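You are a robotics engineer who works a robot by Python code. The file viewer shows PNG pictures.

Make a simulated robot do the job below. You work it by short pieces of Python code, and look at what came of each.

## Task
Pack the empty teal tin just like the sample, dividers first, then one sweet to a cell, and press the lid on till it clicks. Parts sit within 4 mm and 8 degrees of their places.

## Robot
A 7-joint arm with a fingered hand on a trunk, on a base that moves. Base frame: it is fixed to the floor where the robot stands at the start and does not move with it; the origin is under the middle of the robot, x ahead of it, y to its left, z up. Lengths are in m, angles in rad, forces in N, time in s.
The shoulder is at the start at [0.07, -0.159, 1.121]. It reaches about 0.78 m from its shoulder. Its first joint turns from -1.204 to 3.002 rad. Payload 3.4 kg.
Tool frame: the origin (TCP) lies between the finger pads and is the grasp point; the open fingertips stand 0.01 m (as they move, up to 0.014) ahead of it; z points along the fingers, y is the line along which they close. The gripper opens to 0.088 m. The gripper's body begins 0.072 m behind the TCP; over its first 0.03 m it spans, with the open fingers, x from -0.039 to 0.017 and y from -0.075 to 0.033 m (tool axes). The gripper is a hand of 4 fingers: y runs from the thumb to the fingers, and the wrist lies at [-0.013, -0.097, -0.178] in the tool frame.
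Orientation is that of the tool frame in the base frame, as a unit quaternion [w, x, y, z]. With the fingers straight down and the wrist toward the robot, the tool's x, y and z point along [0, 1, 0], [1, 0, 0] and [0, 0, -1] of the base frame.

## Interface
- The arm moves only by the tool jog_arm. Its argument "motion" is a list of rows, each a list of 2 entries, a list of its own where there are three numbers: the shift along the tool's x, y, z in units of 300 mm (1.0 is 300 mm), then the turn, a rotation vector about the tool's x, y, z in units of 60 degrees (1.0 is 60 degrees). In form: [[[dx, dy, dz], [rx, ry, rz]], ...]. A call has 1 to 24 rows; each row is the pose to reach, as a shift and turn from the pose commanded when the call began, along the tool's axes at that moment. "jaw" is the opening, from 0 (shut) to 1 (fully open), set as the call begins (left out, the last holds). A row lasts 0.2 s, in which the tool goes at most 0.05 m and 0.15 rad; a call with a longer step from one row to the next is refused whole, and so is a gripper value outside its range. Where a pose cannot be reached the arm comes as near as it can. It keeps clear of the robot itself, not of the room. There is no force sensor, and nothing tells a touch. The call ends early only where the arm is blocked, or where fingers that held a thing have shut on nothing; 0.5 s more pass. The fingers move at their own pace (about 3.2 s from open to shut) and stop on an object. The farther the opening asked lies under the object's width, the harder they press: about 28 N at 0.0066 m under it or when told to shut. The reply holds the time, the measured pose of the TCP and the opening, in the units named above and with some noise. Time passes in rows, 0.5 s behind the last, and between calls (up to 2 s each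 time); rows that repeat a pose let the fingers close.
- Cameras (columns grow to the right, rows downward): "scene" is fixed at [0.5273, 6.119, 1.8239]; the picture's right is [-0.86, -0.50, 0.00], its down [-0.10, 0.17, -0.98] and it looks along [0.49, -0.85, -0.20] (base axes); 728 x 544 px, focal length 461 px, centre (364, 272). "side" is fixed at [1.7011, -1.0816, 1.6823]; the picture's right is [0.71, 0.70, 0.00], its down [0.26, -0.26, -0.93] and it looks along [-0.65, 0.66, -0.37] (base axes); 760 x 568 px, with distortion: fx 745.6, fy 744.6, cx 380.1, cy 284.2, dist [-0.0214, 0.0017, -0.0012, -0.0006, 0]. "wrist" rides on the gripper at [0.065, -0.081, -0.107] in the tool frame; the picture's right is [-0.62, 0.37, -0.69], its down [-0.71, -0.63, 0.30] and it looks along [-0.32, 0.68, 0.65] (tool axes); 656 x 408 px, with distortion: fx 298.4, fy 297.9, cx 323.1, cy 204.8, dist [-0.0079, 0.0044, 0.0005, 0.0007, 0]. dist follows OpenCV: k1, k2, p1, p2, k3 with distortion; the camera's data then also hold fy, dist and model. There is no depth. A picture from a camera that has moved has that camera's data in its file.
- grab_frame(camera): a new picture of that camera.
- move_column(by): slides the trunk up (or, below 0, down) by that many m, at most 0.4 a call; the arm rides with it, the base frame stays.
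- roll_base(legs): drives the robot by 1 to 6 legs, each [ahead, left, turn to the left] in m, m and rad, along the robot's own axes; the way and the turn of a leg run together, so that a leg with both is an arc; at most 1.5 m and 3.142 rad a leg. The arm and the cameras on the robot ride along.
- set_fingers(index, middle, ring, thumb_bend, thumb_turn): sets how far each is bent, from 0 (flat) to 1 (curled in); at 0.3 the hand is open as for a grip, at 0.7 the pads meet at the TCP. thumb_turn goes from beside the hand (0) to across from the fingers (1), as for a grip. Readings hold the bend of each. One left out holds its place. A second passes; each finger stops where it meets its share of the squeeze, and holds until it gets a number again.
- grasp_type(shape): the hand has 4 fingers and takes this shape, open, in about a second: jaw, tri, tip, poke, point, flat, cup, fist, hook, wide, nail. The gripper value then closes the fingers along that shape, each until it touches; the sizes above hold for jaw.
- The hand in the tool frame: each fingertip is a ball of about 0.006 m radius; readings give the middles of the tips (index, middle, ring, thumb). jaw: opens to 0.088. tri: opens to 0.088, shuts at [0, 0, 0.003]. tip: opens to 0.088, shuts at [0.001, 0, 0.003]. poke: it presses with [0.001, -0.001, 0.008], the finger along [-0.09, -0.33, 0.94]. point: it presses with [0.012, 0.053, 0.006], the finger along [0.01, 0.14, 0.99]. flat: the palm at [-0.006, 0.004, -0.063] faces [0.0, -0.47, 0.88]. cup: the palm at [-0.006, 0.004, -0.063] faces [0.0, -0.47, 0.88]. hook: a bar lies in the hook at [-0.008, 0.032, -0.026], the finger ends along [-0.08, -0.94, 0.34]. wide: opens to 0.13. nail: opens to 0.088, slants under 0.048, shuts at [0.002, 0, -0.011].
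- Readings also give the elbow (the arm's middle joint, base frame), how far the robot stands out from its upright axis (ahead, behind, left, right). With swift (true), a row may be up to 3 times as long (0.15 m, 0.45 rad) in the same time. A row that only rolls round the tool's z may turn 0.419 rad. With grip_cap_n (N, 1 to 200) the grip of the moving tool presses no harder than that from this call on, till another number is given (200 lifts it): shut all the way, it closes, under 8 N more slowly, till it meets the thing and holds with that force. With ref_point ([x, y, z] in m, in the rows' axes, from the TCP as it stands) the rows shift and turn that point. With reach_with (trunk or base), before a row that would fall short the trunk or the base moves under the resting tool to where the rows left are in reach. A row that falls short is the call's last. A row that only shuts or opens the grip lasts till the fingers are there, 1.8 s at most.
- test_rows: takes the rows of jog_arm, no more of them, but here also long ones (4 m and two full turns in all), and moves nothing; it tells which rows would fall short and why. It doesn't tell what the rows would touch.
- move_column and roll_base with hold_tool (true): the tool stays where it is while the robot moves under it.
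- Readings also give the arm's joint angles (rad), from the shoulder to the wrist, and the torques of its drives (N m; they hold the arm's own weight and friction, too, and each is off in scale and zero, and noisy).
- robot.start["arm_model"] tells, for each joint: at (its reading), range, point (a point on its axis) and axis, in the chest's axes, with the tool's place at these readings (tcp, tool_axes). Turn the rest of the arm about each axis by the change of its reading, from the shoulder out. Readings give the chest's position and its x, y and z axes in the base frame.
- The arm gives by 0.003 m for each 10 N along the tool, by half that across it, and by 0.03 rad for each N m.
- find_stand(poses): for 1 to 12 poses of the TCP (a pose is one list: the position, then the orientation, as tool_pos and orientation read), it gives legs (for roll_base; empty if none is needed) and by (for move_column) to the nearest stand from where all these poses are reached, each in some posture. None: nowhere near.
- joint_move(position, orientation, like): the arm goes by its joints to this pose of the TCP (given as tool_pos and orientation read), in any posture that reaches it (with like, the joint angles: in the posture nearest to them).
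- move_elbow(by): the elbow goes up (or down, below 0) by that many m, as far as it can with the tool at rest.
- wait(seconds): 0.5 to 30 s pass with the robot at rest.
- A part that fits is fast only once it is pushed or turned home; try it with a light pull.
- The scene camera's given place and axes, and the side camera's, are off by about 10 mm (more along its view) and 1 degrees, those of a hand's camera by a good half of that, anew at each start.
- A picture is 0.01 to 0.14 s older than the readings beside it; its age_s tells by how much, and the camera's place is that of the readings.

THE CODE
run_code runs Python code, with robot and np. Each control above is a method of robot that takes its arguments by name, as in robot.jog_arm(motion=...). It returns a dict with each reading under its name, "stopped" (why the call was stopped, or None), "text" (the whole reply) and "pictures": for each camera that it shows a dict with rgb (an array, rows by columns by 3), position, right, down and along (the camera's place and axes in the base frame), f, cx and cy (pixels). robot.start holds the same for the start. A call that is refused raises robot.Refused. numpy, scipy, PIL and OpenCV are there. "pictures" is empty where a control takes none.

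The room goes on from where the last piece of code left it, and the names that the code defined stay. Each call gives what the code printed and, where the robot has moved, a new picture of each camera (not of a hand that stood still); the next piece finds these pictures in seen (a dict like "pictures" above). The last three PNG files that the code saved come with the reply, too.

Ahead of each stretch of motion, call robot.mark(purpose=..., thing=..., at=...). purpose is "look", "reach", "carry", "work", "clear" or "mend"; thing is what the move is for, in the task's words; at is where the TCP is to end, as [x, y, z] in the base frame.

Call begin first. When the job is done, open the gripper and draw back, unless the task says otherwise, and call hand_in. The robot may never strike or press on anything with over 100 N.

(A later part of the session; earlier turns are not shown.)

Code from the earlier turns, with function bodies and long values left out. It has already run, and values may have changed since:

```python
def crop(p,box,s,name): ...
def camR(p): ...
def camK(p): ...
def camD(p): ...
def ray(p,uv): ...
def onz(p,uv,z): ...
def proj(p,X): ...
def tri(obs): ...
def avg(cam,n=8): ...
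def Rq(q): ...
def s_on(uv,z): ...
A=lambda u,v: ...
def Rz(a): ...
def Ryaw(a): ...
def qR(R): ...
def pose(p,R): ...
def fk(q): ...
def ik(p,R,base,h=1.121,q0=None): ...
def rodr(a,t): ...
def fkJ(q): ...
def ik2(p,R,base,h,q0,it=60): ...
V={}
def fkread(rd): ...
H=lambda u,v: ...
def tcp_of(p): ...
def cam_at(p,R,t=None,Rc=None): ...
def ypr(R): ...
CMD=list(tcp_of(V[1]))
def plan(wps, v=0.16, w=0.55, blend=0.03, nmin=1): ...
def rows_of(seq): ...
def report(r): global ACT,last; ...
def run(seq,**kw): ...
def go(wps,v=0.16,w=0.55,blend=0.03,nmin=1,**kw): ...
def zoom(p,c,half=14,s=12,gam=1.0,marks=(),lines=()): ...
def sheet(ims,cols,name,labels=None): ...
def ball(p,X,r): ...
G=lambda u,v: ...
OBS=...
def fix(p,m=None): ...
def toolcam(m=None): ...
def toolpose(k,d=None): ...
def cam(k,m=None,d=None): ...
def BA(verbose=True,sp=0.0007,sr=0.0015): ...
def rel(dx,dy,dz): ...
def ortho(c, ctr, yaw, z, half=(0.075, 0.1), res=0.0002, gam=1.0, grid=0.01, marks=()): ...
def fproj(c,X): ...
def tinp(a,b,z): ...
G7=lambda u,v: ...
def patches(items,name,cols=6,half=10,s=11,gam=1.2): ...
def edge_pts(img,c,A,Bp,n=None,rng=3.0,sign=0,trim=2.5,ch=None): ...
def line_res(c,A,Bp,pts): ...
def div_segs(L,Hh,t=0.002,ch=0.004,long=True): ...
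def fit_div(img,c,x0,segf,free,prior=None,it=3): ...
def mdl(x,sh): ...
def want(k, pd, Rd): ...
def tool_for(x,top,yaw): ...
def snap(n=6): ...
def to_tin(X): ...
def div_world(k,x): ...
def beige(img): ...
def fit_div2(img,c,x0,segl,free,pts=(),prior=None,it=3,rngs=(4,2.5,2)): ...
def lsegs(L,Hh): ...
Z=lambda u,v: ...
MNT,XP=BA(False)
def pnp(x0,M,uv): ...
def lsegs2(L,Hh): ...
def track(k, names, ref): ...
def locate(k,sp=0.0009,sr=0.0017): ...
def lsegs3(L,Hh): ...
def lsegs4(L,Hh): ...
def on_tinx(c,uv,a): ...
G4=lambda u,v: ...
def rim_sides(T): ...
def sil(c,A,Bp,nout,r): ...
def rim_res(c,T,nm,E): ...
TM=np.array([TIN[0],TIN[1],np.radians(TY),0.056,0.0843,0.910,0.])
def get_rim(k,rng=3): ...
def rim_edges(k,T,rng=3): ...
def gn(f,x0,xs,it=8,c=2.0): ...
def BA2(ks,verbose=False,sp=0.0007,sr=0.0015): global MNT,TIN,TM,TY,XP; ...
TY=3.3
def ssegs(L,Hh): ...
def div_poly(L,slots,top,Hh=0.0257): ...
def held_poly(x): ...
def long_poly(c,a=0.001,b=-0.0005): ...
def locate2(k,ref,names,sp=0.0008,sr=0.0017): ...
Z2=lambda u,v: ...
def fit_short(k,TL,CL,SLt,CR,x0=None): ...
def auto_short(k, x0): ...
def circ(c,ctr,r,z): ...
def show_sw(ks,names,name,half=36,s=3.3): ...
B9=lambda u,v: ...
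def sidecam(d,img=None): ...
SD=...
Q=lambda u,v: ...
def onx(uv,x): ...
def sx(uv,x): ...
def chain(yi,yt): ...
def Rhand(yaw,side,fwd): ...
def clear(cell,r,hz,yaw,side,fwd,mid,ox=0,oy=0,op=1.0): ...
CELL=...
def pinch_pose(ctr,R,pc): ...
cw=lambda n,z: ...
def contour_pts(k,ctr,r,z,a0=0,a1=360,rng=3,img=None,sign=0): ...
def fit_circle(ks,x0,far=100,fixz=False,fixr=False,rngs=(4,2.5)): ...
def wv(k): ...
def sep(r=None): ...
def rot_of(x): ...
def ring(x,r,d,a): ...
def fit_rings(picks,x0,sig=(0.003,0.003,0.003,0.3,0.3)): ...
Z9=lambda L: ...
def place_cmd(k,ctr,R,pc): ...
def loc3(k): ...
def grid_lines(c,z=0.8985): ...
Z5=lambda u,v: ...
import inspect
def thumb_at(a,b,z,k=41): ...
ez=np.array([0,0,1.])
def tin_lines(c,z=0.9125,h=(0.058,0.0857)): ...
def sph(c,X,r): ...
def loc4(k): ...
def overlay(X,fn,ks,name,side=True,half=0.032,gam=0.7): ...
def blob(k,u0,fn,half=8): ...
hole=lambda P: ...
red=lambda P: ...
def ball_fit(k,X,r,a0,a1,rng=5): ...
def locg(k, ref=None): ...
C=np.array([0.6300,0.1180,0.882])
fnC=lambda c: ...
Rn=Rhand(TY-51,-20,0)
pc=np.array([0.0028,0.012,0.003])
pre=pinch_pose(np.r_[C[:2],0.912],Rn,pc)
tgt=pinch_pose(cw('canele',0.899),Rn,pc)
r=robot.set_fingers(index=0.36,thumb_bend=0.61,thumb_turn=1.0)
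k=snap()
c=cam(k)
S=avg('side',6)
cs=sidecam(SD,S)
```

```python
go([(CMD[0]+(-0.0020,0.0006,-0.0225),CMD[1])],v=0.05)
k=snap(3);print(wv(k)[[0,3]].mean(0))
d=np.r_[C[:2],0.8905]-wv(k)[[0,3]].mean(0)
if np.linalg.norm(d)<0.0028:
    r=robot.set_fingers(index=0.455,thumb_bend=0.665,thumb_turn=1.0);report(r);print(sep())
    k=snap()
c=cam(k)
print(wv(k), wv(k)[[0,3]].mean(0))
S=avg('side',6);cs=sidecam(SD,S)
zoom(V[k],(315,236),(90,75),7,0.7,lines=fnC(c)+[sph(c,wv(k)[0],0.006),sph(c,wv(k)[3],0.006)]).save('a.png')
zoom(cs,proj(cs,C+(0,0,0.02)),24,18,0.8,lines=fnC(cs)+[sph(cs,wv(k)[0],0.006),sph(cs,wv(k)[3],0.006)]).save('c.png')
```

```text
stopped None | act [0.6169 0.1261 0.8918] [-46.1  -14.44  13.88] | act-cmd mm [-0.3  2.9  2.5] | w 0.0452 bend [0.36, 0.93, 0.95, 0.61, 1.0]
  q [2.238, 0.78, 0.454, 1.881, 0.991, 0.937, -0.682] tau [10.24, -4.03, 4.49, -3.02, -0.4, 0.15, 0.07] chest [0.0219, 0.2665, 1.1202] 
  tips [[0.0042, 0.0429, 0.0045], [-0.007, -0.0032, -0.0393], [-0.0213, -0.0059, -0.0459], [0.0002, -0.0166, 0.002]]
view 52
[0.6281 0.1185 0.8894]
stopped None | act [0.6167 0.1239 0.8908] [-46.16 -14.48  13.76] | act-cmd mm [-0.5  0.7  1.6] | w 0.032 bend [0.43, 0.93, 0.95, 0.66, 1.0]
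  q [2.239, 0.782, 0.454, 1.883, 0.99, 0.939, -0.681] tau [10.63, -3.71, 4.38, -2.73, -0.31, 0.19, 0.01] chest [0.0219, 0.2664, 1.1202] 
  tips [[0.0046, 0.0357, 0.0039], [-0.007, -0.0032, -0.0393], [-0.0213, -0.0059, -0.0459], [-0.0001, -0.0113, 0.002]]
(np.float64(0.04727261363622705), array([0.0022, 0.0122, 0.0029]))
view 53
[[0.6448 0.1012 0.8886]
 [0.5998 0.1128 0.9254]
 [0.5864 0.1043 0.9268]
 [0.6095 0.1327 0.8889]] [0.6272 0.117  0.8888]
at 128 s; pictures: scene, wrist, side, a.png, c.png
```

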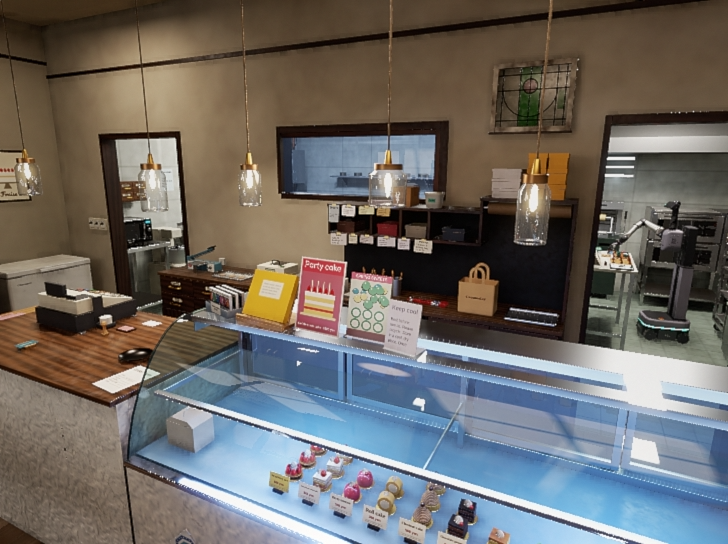

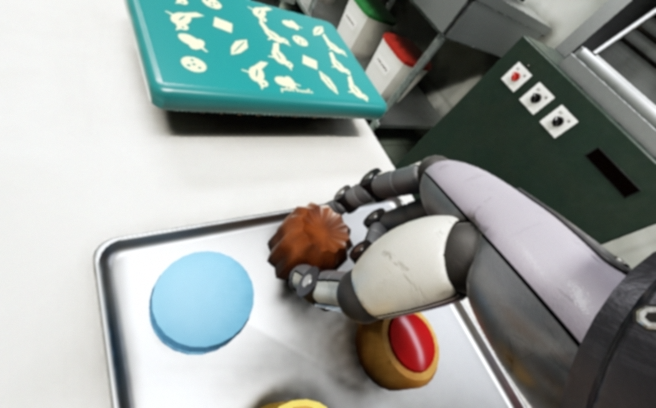

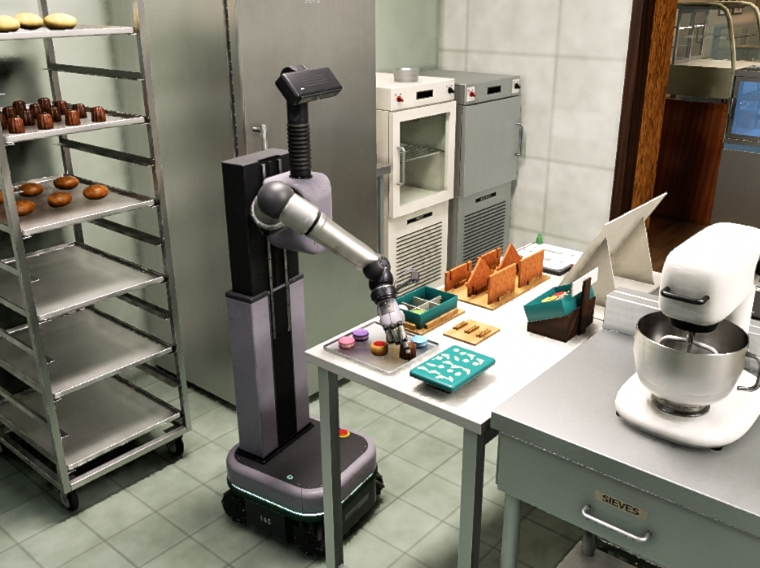

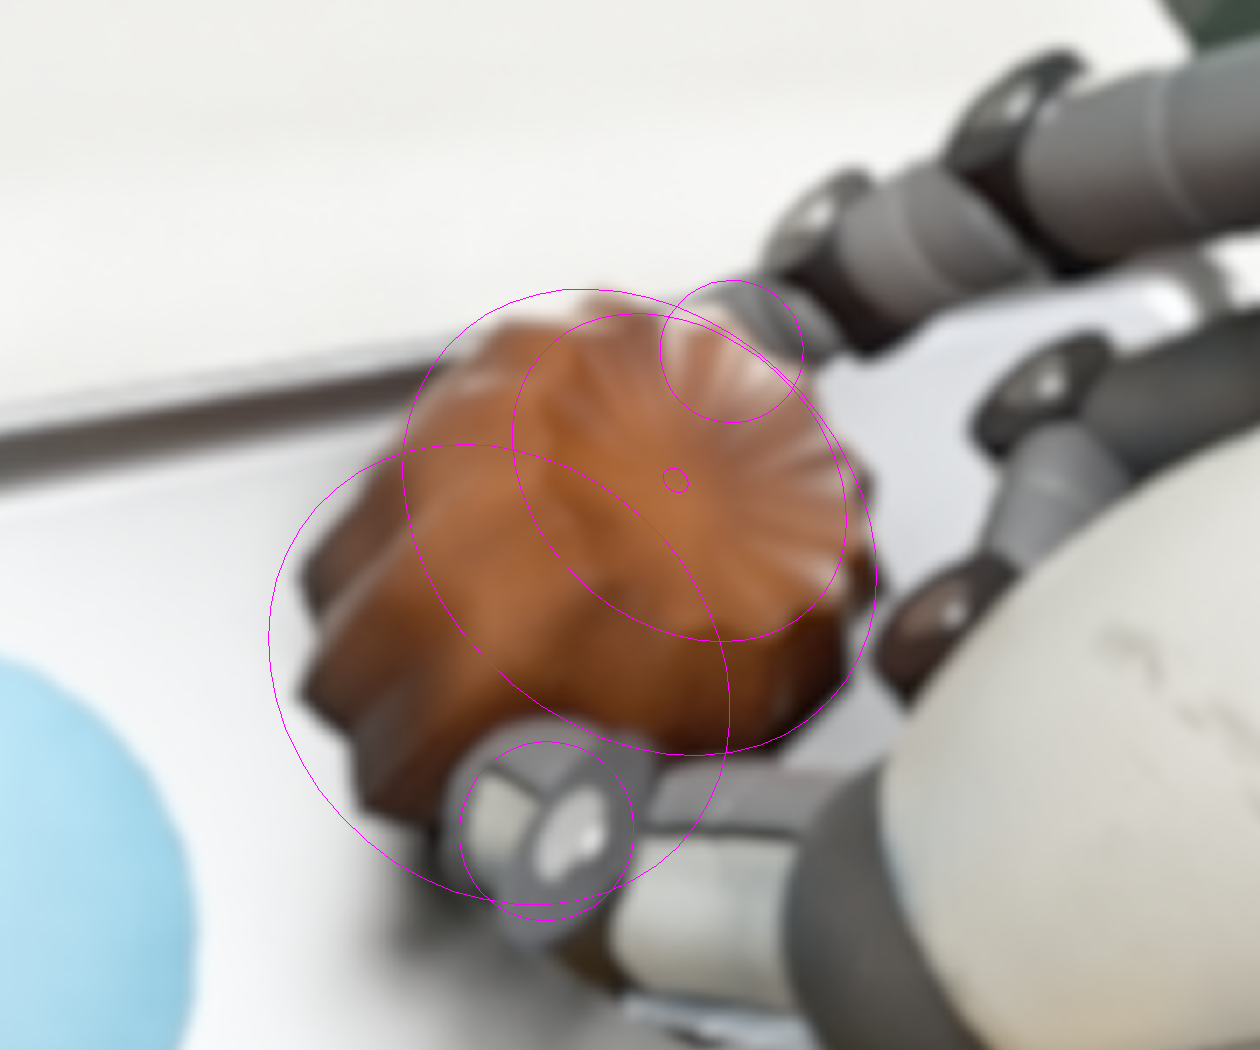

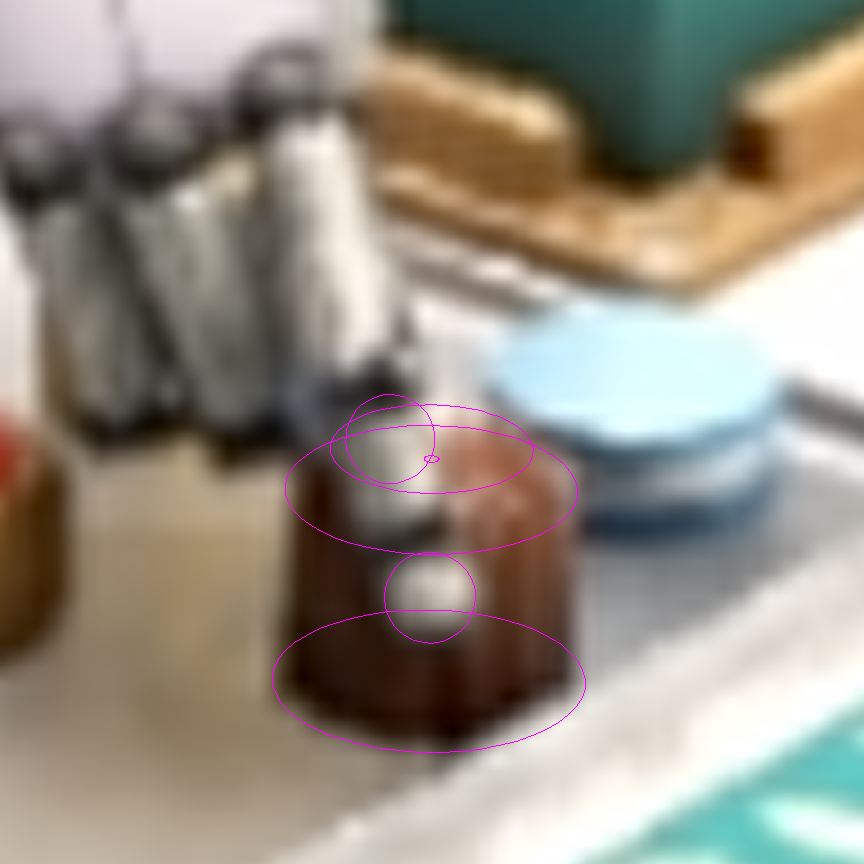

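```python
c=cam(53);t,R=toolpose(53)
u=proj(c,np.r_[C[:2],0.8895])+np.array([21,-14])/7
Xn=onz(c,u[None],0.8895)[0];PCN=R.T@(Xn-t);print(PCN,sep()[1]);UPN=R.T@ez
robot.mark(purpose='carry',thing='canele',at=list(map(float,pinch_pose(cw('canele',0.899),Rn,PCN)[0])))
a=pinch_pose(cw('canele',0.952),Rn,PCN);b=pinch_pose(cw('canele',0.928),Rn,PCN)
p0=CMD[0].copy()
seq=[(p0+(0,0,0.002),CMD[1]),(p0+(0,0,0.007),CMD[1])]
CMD[0]=seq[-1][0].copy()
seq+=plan([(p0+(0,0,0.040),CMD[1]),(p0+(-0.02,0.06,0.064),CMD[1]),a,b],v=0.12,blend=0.012);CMD[0]=p0
run(seq);print(sep())
k=snap();c=cam(k)
crop(V[k],(0,0,656,408),2,'a.png')
print(to_tin(wv(k))*1e3,to_tin(toolpose(k)[0]+toolpose(k)[1]@PCN)*1e3)
zoom(V[k],(315,236),(90,75),7,0.7).save('c.png')
```

```text
[0.0043 0.0156 0.0029] [0.0022 0.0122 0.0029]
stopped None | act [0.511  0.3914 0.9294] [-46.17 -14.57  13.78] | act-cmd mm [2.2 2.2 2.3] | w 0.0292 bend [0.44, 0.93, 0.95, 0.65, 1.0]
  q [2.149, 0.079, 0.883, 1.82, 1.422, 1.3, -0.314] tau [11.15, 0.99, 3.45, -3.27, -0.43, 0.3, 0.06] chest [0.0217, 0.2665, 1.1219] 
  tips [[0.0054, 0.0339, 0.0029], [-0.007, -0.0032, -0.0393], [-0.0213, -0.0059, -0.0459], [0.0026, -0.01, 0.0025]]
(np.float64(0.04399102181127417), array([0.004 , 0.0119, 0.0027]))
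view 54
[[ 42.1315  41.9982 928.457 ]
 [ -1.3598  54.5244 963.9903]
 [-15.2824  46.796  965.3216]
 [ 12.4744  74.4858 927.993 ]] [ 29.8366  55.6379 928.1354]
at 132 s; pictures: scene, wrist, side, a.png, c.png
```

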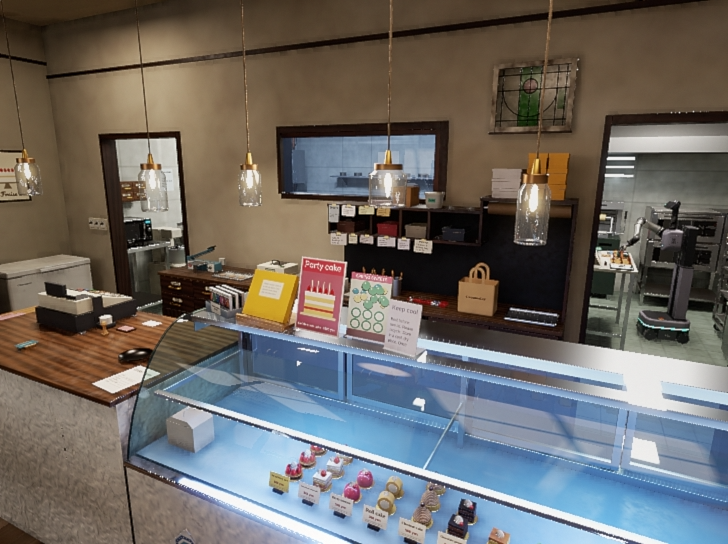

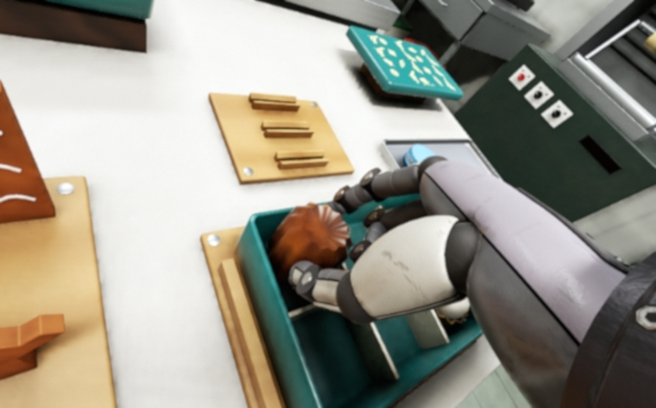

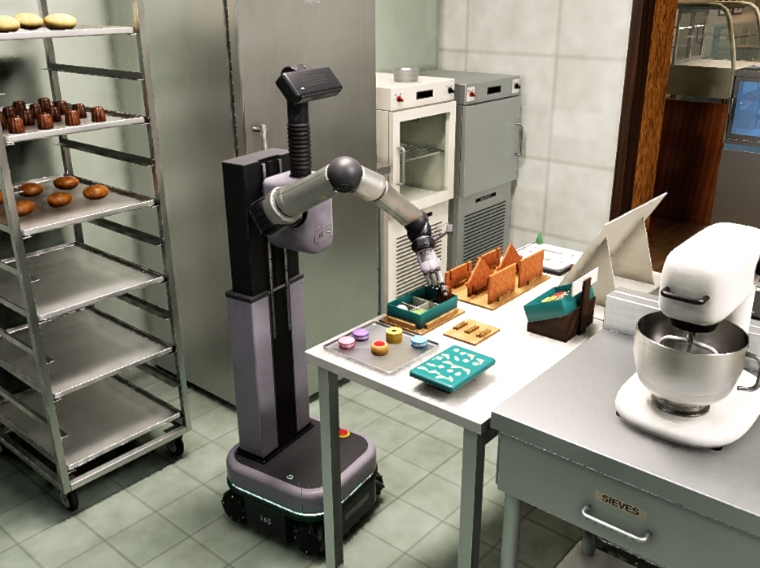

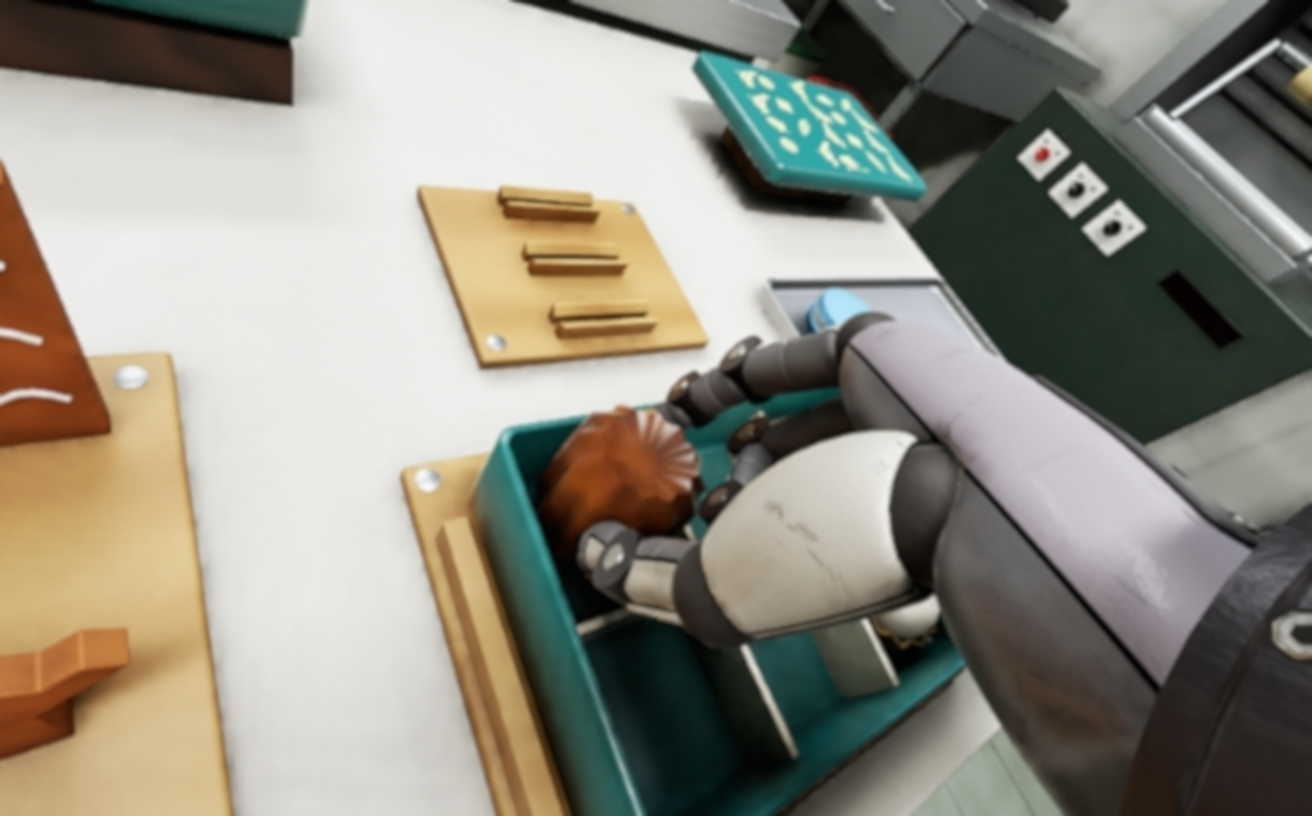

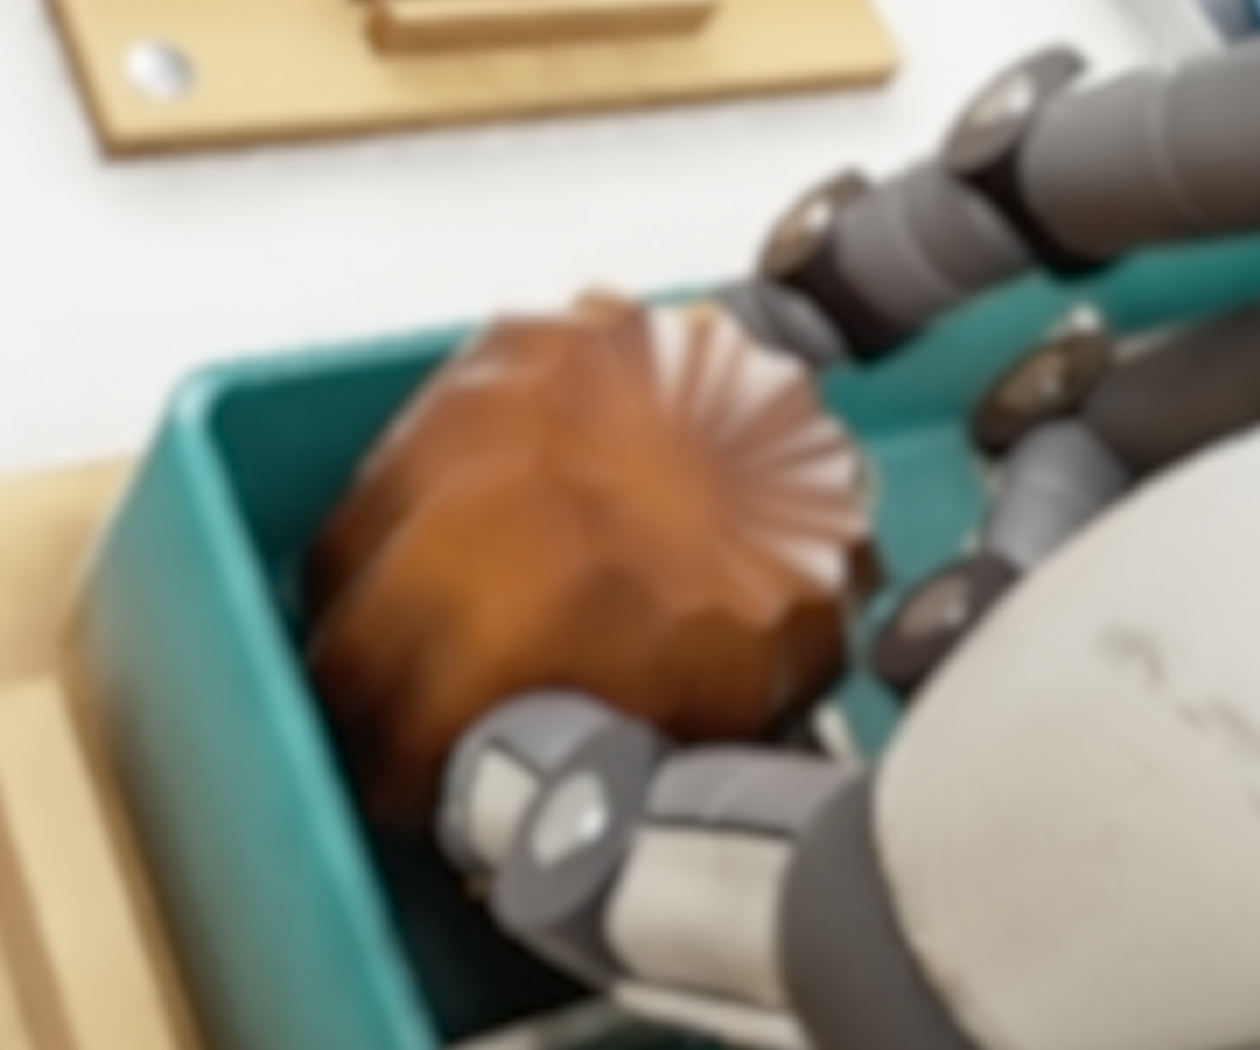

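```python
k=54
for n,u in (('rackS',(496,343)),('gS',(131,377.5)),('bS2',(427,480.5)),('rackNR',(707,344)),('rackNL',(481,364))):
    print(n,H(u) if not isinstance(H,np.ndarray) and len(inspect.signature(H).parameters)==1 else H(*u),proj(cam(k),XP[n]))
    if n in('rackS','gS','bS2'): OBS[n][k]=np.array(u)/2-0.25
locate(k);loc4(k);c=cam(k);t,R=toolpose(k)
print(to_tin(wv(k))*1e3,to_tin(t+R@PCN)*1e3,R@UPN)
S=avg('side',8);cs=sidecam(SD,S)
X=t+R@PCN
fn=lambda c:[circ(c,X,0.0205,X[2]-0.0245),circ(c,X,0.0185,X[2]+0.004),circ(c,X,0.0135,X[2]+0.010),circ(c,X,0.001,X[2]+0.0085)]
zoom(V[k],(320,280),(170,125),4,0.7,lines=fn(c)+tin_lines(c)).save('a.png')
zoom(cs,proj(cs,X),24,18,0.8,lines=fn(cs)+tin_lines(cs)+[sph(cs,wv(k)[0],0.006)]).save('c.png')
```

```text
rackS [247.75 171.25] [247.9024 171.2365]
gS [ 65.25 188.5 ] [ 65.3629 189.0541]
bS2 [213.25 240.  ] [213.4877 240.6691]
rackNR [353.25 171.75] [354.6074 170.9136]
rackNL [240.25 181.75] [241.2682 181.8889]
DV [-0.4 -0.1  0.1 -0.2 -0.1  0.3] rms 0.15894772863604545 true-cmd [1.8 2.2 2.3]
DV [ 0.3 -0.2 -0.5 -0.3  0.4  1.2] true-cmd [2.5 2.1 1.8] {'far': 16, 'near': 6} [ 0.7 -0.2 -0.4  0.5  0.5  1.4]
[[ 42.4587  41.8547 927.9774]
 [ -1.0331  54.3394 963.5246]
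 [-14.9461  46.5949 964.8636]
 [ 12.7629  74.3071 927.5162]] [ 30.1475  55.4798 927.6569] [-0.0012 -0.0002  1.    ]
at 132 s; pictures: a.png, c.png
```

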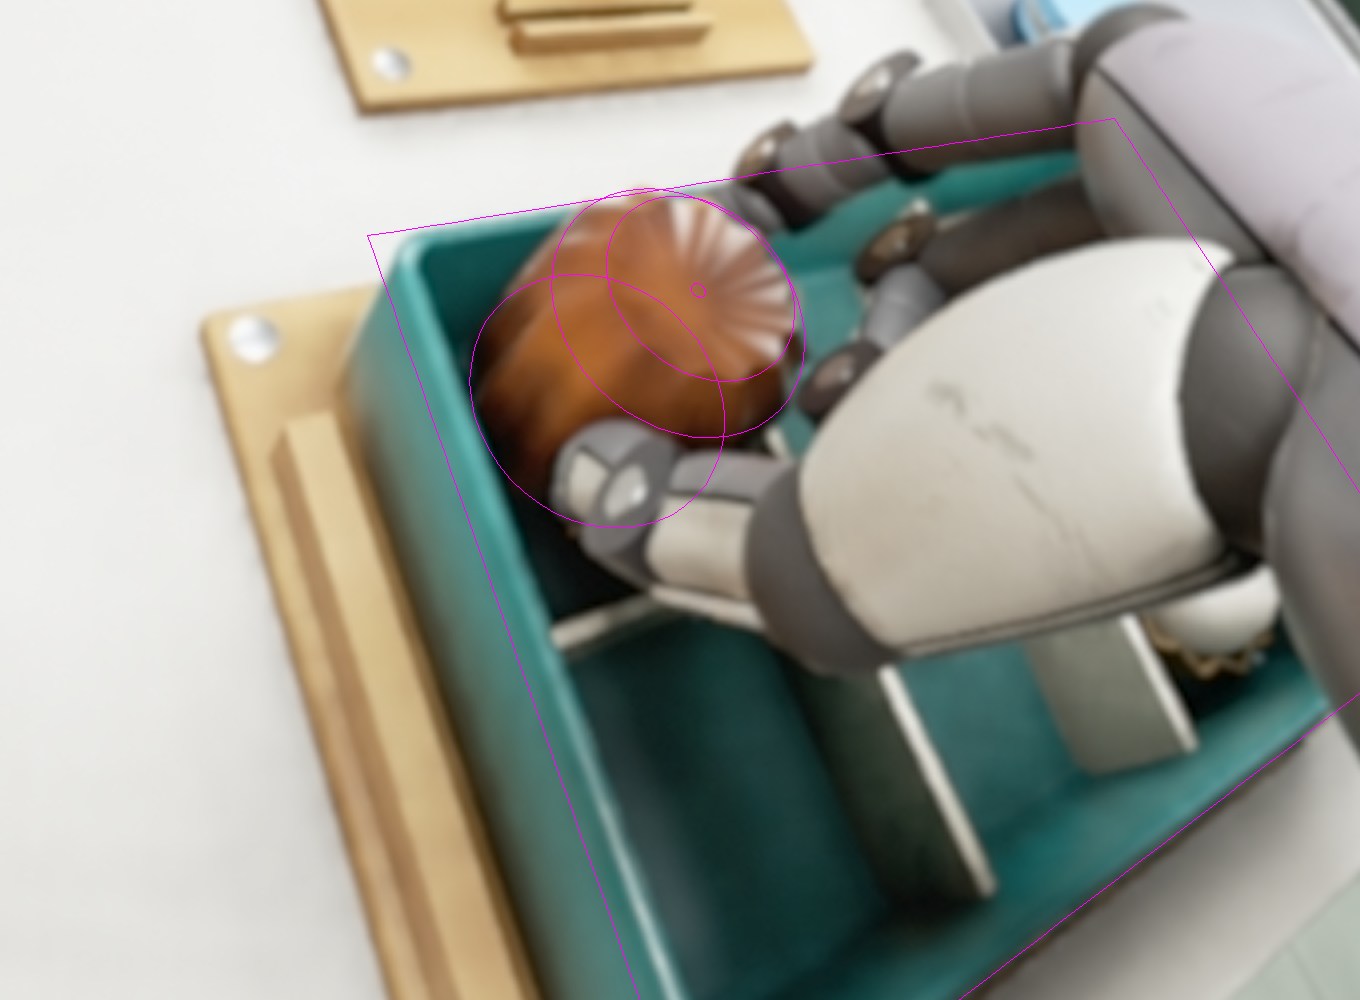

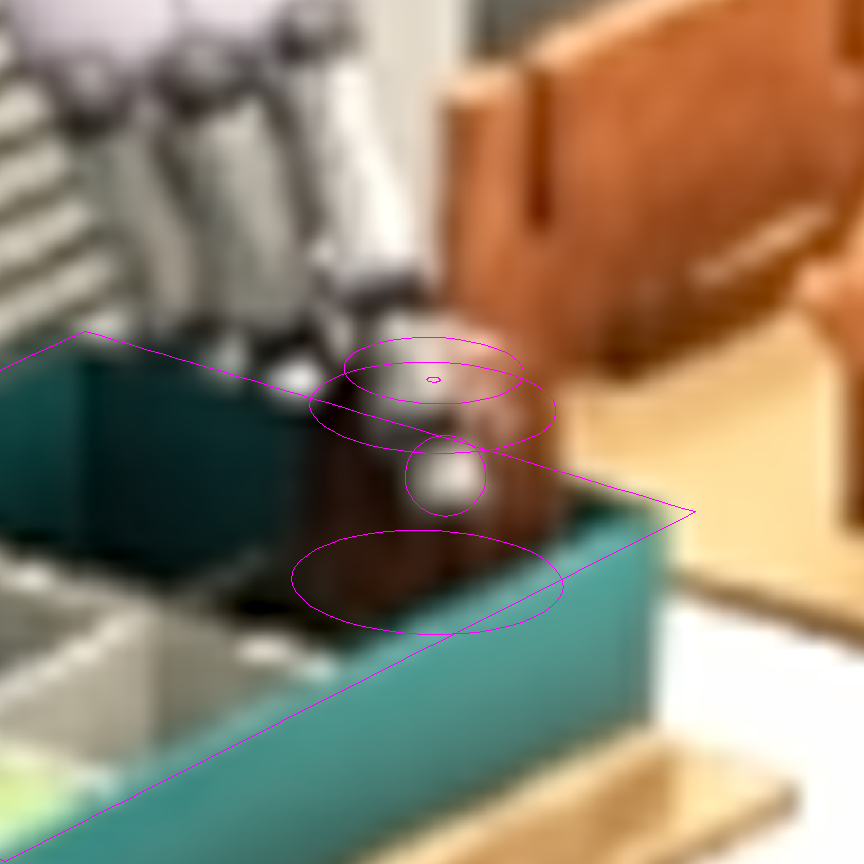

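```python
ortho(cam(54),tinp(0,0.05,0)[:2],TY,0.9125,half=(0.07,0.06),res=0.00015,gam=0.7).save('a.png')
ortho(cam(54),tinp(0,0.03,0)[:2],TY,0.8985,half=(0.07,0.08),res=0.00015,gam=0.7).save('b.png')
print(to_tin(cam(54)['position']),TM)
```

```text
[-0.0168  0.1436  1.0555] [ 0.4984  0.3259  0.0605  0.0574  0.085   0.912  -1.1034]
at 132 s; pictures: a.png, b.png
```

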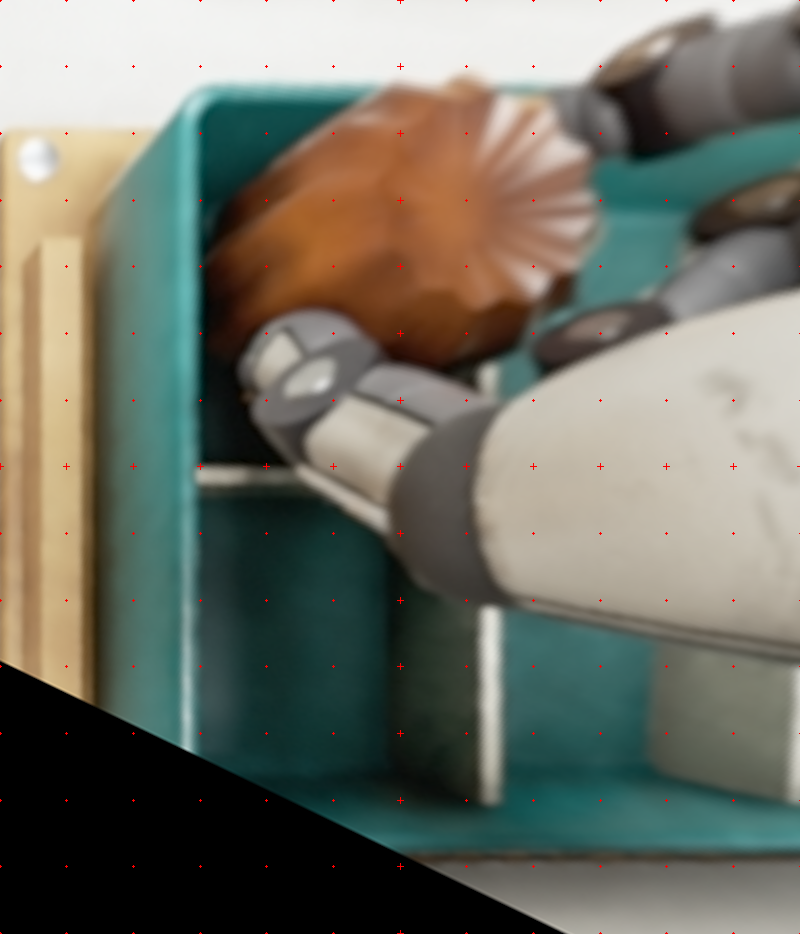

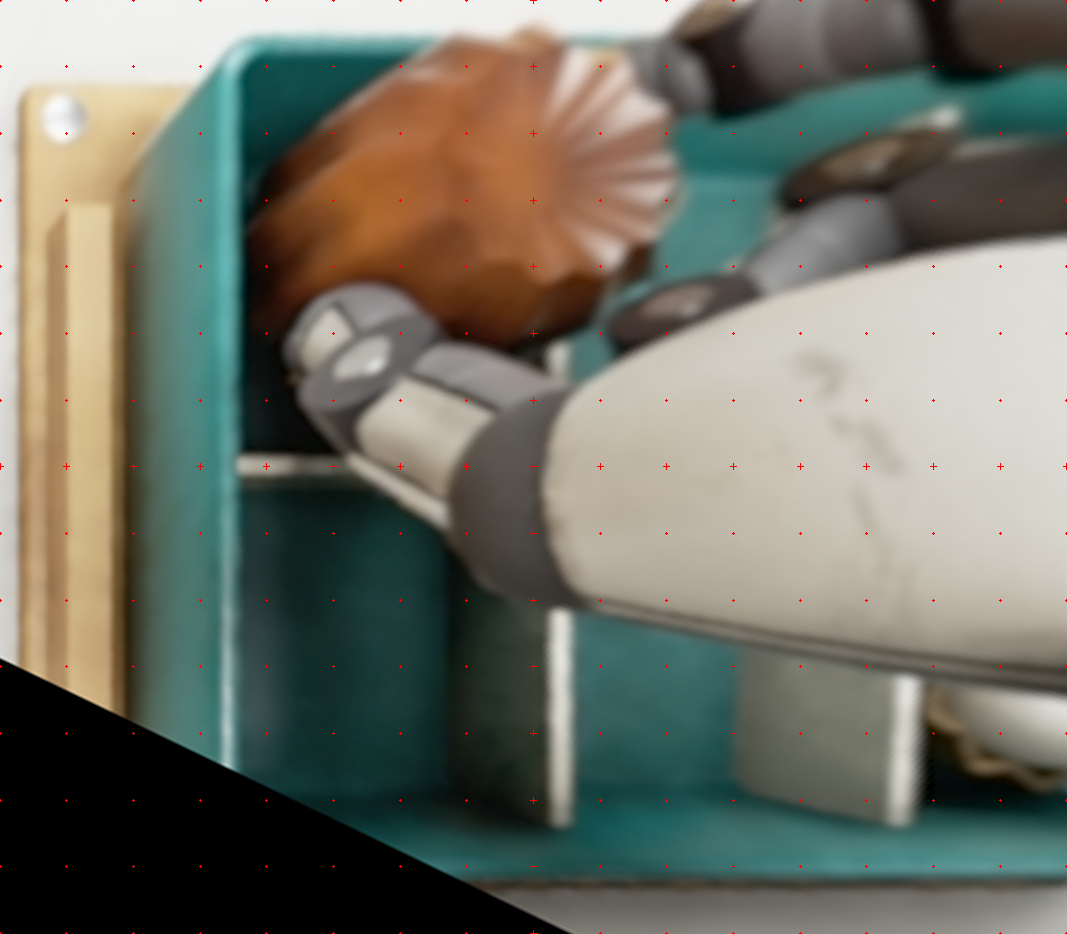

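```python
go([(CMD[0]+Rz(TY)@np.array([-0.0008,-0.0025,-0.008]),CMD[1]),(CMD[0]+Rz(TY)@np.array([-0.0008,-0.0025,-0.018]),CMD[1])],v=0.04,blend=0.003)
k=snap();track(k,['rackS','gS','bS2'],54);locate(k);loc4(k);c=cam(k);t,R=toolpose(k)
print(to_tin(wv(k))*1e3,to_tin(t+R@PCN)*1e3)
sheet([ortho(c,tinp(0,0.04,0)[:2],TY,z_,half=(0.07,0.07),res=0.00018,gam=0.7) for z_ in (0.9125,0.8985)],2,'a.png')
```

```text
stopped None | act [0.5077 0.39   0.9121] [-46.26 -14.5   13.72] | act-cmd mm [-0.5  3.3  3. ] | w 0.0292 bend [0.44, 0.93, 0.95, 0.65, 1.0]
  q [2.119, 0.066, 0.859, 1.831, 1.391, 1.285, -0.272] tau [11.22, 0.97, 3.85, -3.45, -0.34, 0.47, 0.07] chest [0.0216, 0.2665, 1.1219] 
  tips [[0.0054, 0.0339, 0.0029], [-0.007, -0.0032, -0.0393], [-0.0213, -0.0059, -0.0459], [0.0026, -0.01, 0.0025]]
view 55
rackS 0.99 [-1.2  0.8]; gS 0.97 [-3.   0.8]; bS2 0.99 [-1.8  1.4]; 
DV [ 0.2 -1.2  0.4 -0.5 -0.2  0.2] rms 0.17017265443576476 true-cmd [-0.3  2.2  3.4]
DV [ 0.5 -1.2  0.4 -1.2  0.5  0.9] true-cmd [-0.   2.1  3.4] {'far': 47} [ 0.2 -0.2  0.2  0.6  0.2  0.8]
[[ 39.1563  39.546  911.5902]
 [ -4.2549  52.1487 947.1942]
 [-18.1769  44.4269 948.5692]
 [  9.5079  72.0418 911.1319]] [ 26.8648  53.1889 911.2706]
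at 134 s; pictures: scene, wrist, side, a.png
```

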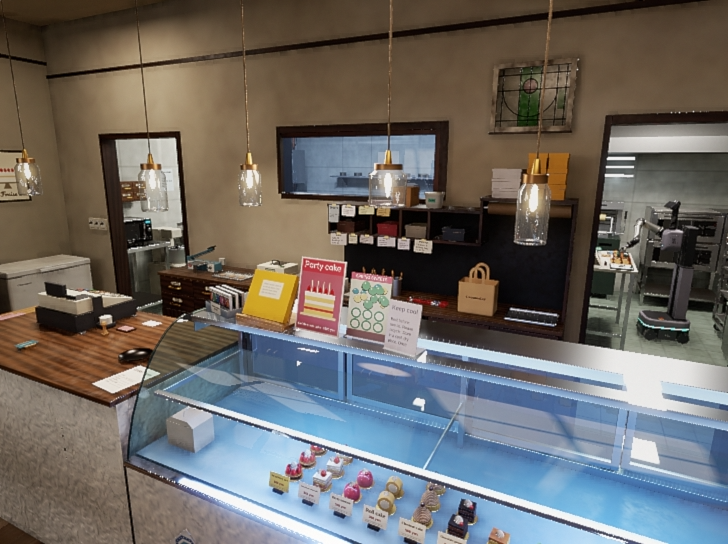

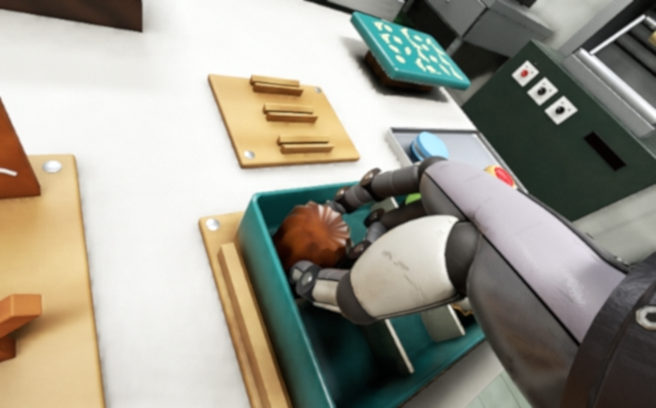

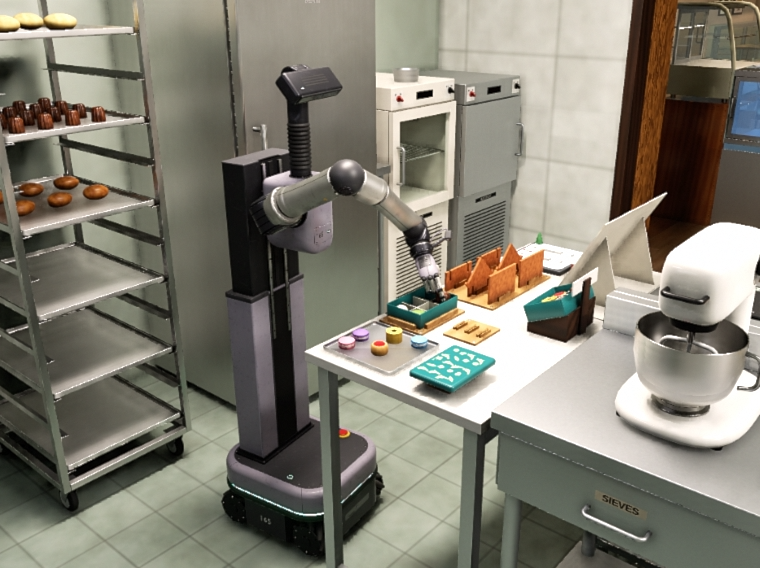

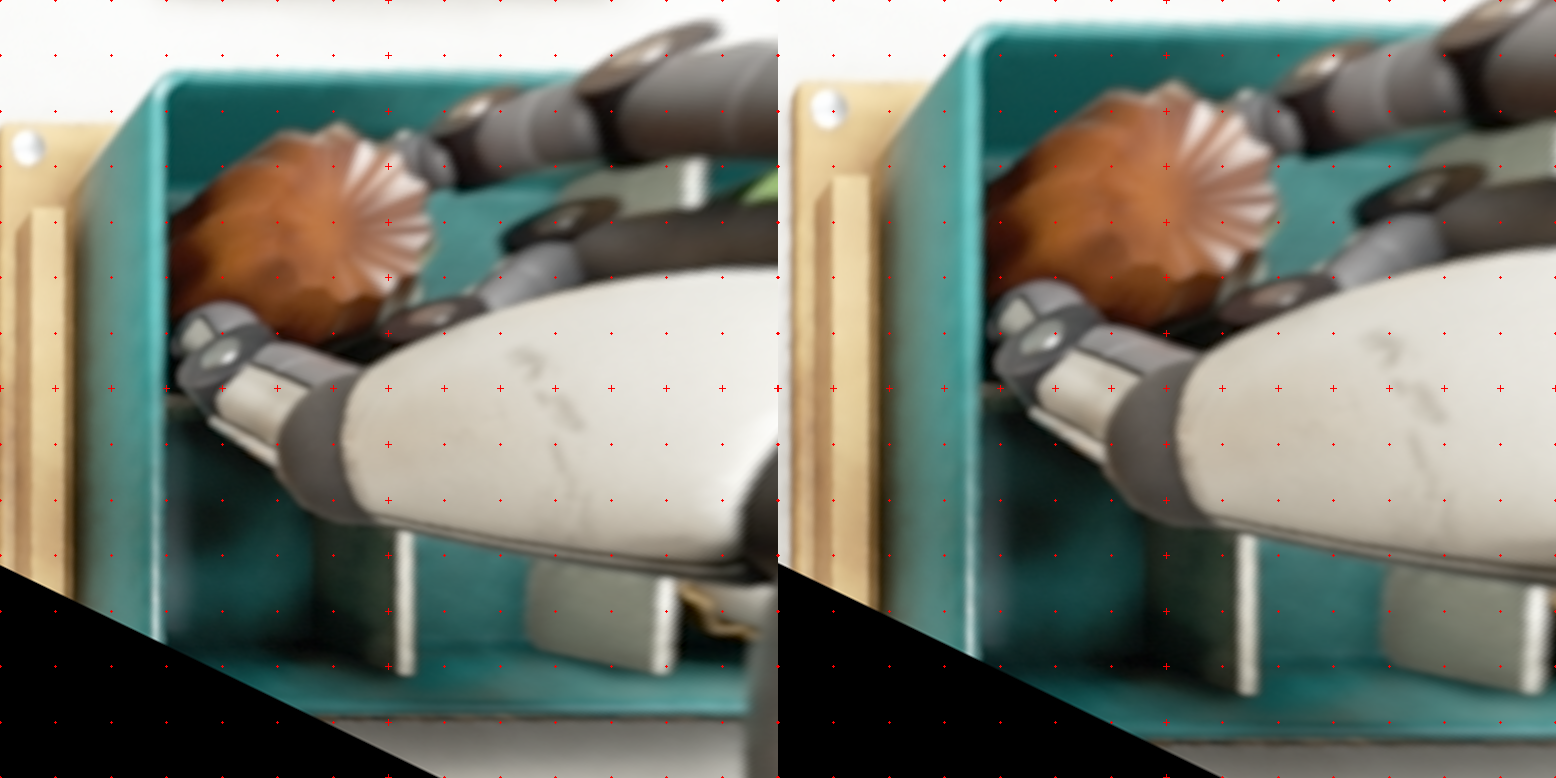

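```python
go([(CMD[0]+Rz(TY)@np.array([0.0016,-0.0003,-0.005]),CMD[1]),(CMD[0]+Rz(TY)@np.array([0.0016,-0.0003,-0.013]),CMD[1])],v=0.03,blend=0.003)
robot.mark(purpose='clear',thing='canele',at=list(map(float,CMD[0]+(0,0,0.04))))
r=robot.set_fingers(index=0.38,thumb_bend=0.64,thumb_turn=1.0);report(r);print(sep())
k=snap();track(k,['rackS','gS','bS2'],55);locate(k);loc4(k);c=cam(k);t,R=toolpose(k)
print(to_tin(wv(k))*1e3,to_tin(t+R@PCN)*1e3)
zoom(V[k],(315,236),(90,75),7,0.7).save('c.png')
sheet([ortho(c,tinp(0,0.04,0)[:2],TY,z_,half=(0.07,0.07),res=0.00018,gam=0.7) for z_ in (0.9055,0.8985)],2,'a.png')
```

```text
stopped None | act [0.5097 0.3887 0.8984] [-46.15 -14.51  13.77] | act-cmd mm [-0.1  2.3  2.3] | w 0.0291 bend [0.44, 0.93, 0.95, 0.65, 1.0]
  q [2.093, 0.054, 0.841, 1.817, 1.368, 1.272, -0.255] tau [11.22, 0.65, 3.56, -2.75, -0.4, 0.28, 0.08] chest [0.0217, 0.2664, 1.1219] 
  tips [[0.0054, 0.0339, 0.0029], [-0.007, -0.0032, -0.0393], [-0.0213, -0.0059, -0.0459], [0.0026, -0.01, 0.0025]]
stopped None | act [0.5097 0.3889 0.8984] [-46.13 -14.51  13.77] | act-cmd mm [-0.1  2.5  2.3] | w 0.0349 bend [0.39, 0.93, 0.95, 0.66, 1.0]
  q [2.093, 0.054, 0.841, 1.817, 1.368, 1.272, -0.255] tau [11.36, 0.81, 3.62, -3.1, -0.29, 0.38, 0.02] chest [0.0216, 0.2665, 1.1219] 
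  tips [[0.0049, 0.0401, 0.0034], [-0.007, -0.0032, -0.0393], [-0.0213, -0.0059, -0.0459], [0.0026, -0.01, 0.0025]]
(np.float64(0.0501608413007597), array([0.0037, 0.015 , 0.0029]))
view 56
rackS 0.99 [-1.   1.6]; gS 0.98 [0.8 2.4]; bS2 0.99 [-0.6  1.6]; 
DV [-0.2 -0.1  1.7  0.  -0.5 -0.1] rms 0.16116448468605402 true-cmd [-0.3  2.4  4. ]
DV [ 0.3 -0.2  1.7 -0.8  0.6  1. ] true-cmd [0.2 2.3 4. ] {'far': 47} [ 1.   0.3 -0.4  0.4  0.1  1.3]
[[ 44.6558  34.4381 898.5039]
 [ -2.4683  51.9256 934.7433]
 [-16.3733  44.1704 936.1025]
 [ 11.2739  71.8776 898.7057]] [ 28.6745  53.0651 898.8427]
at 137 s; pictures: scene, wrist, side, c.png, a.png
```

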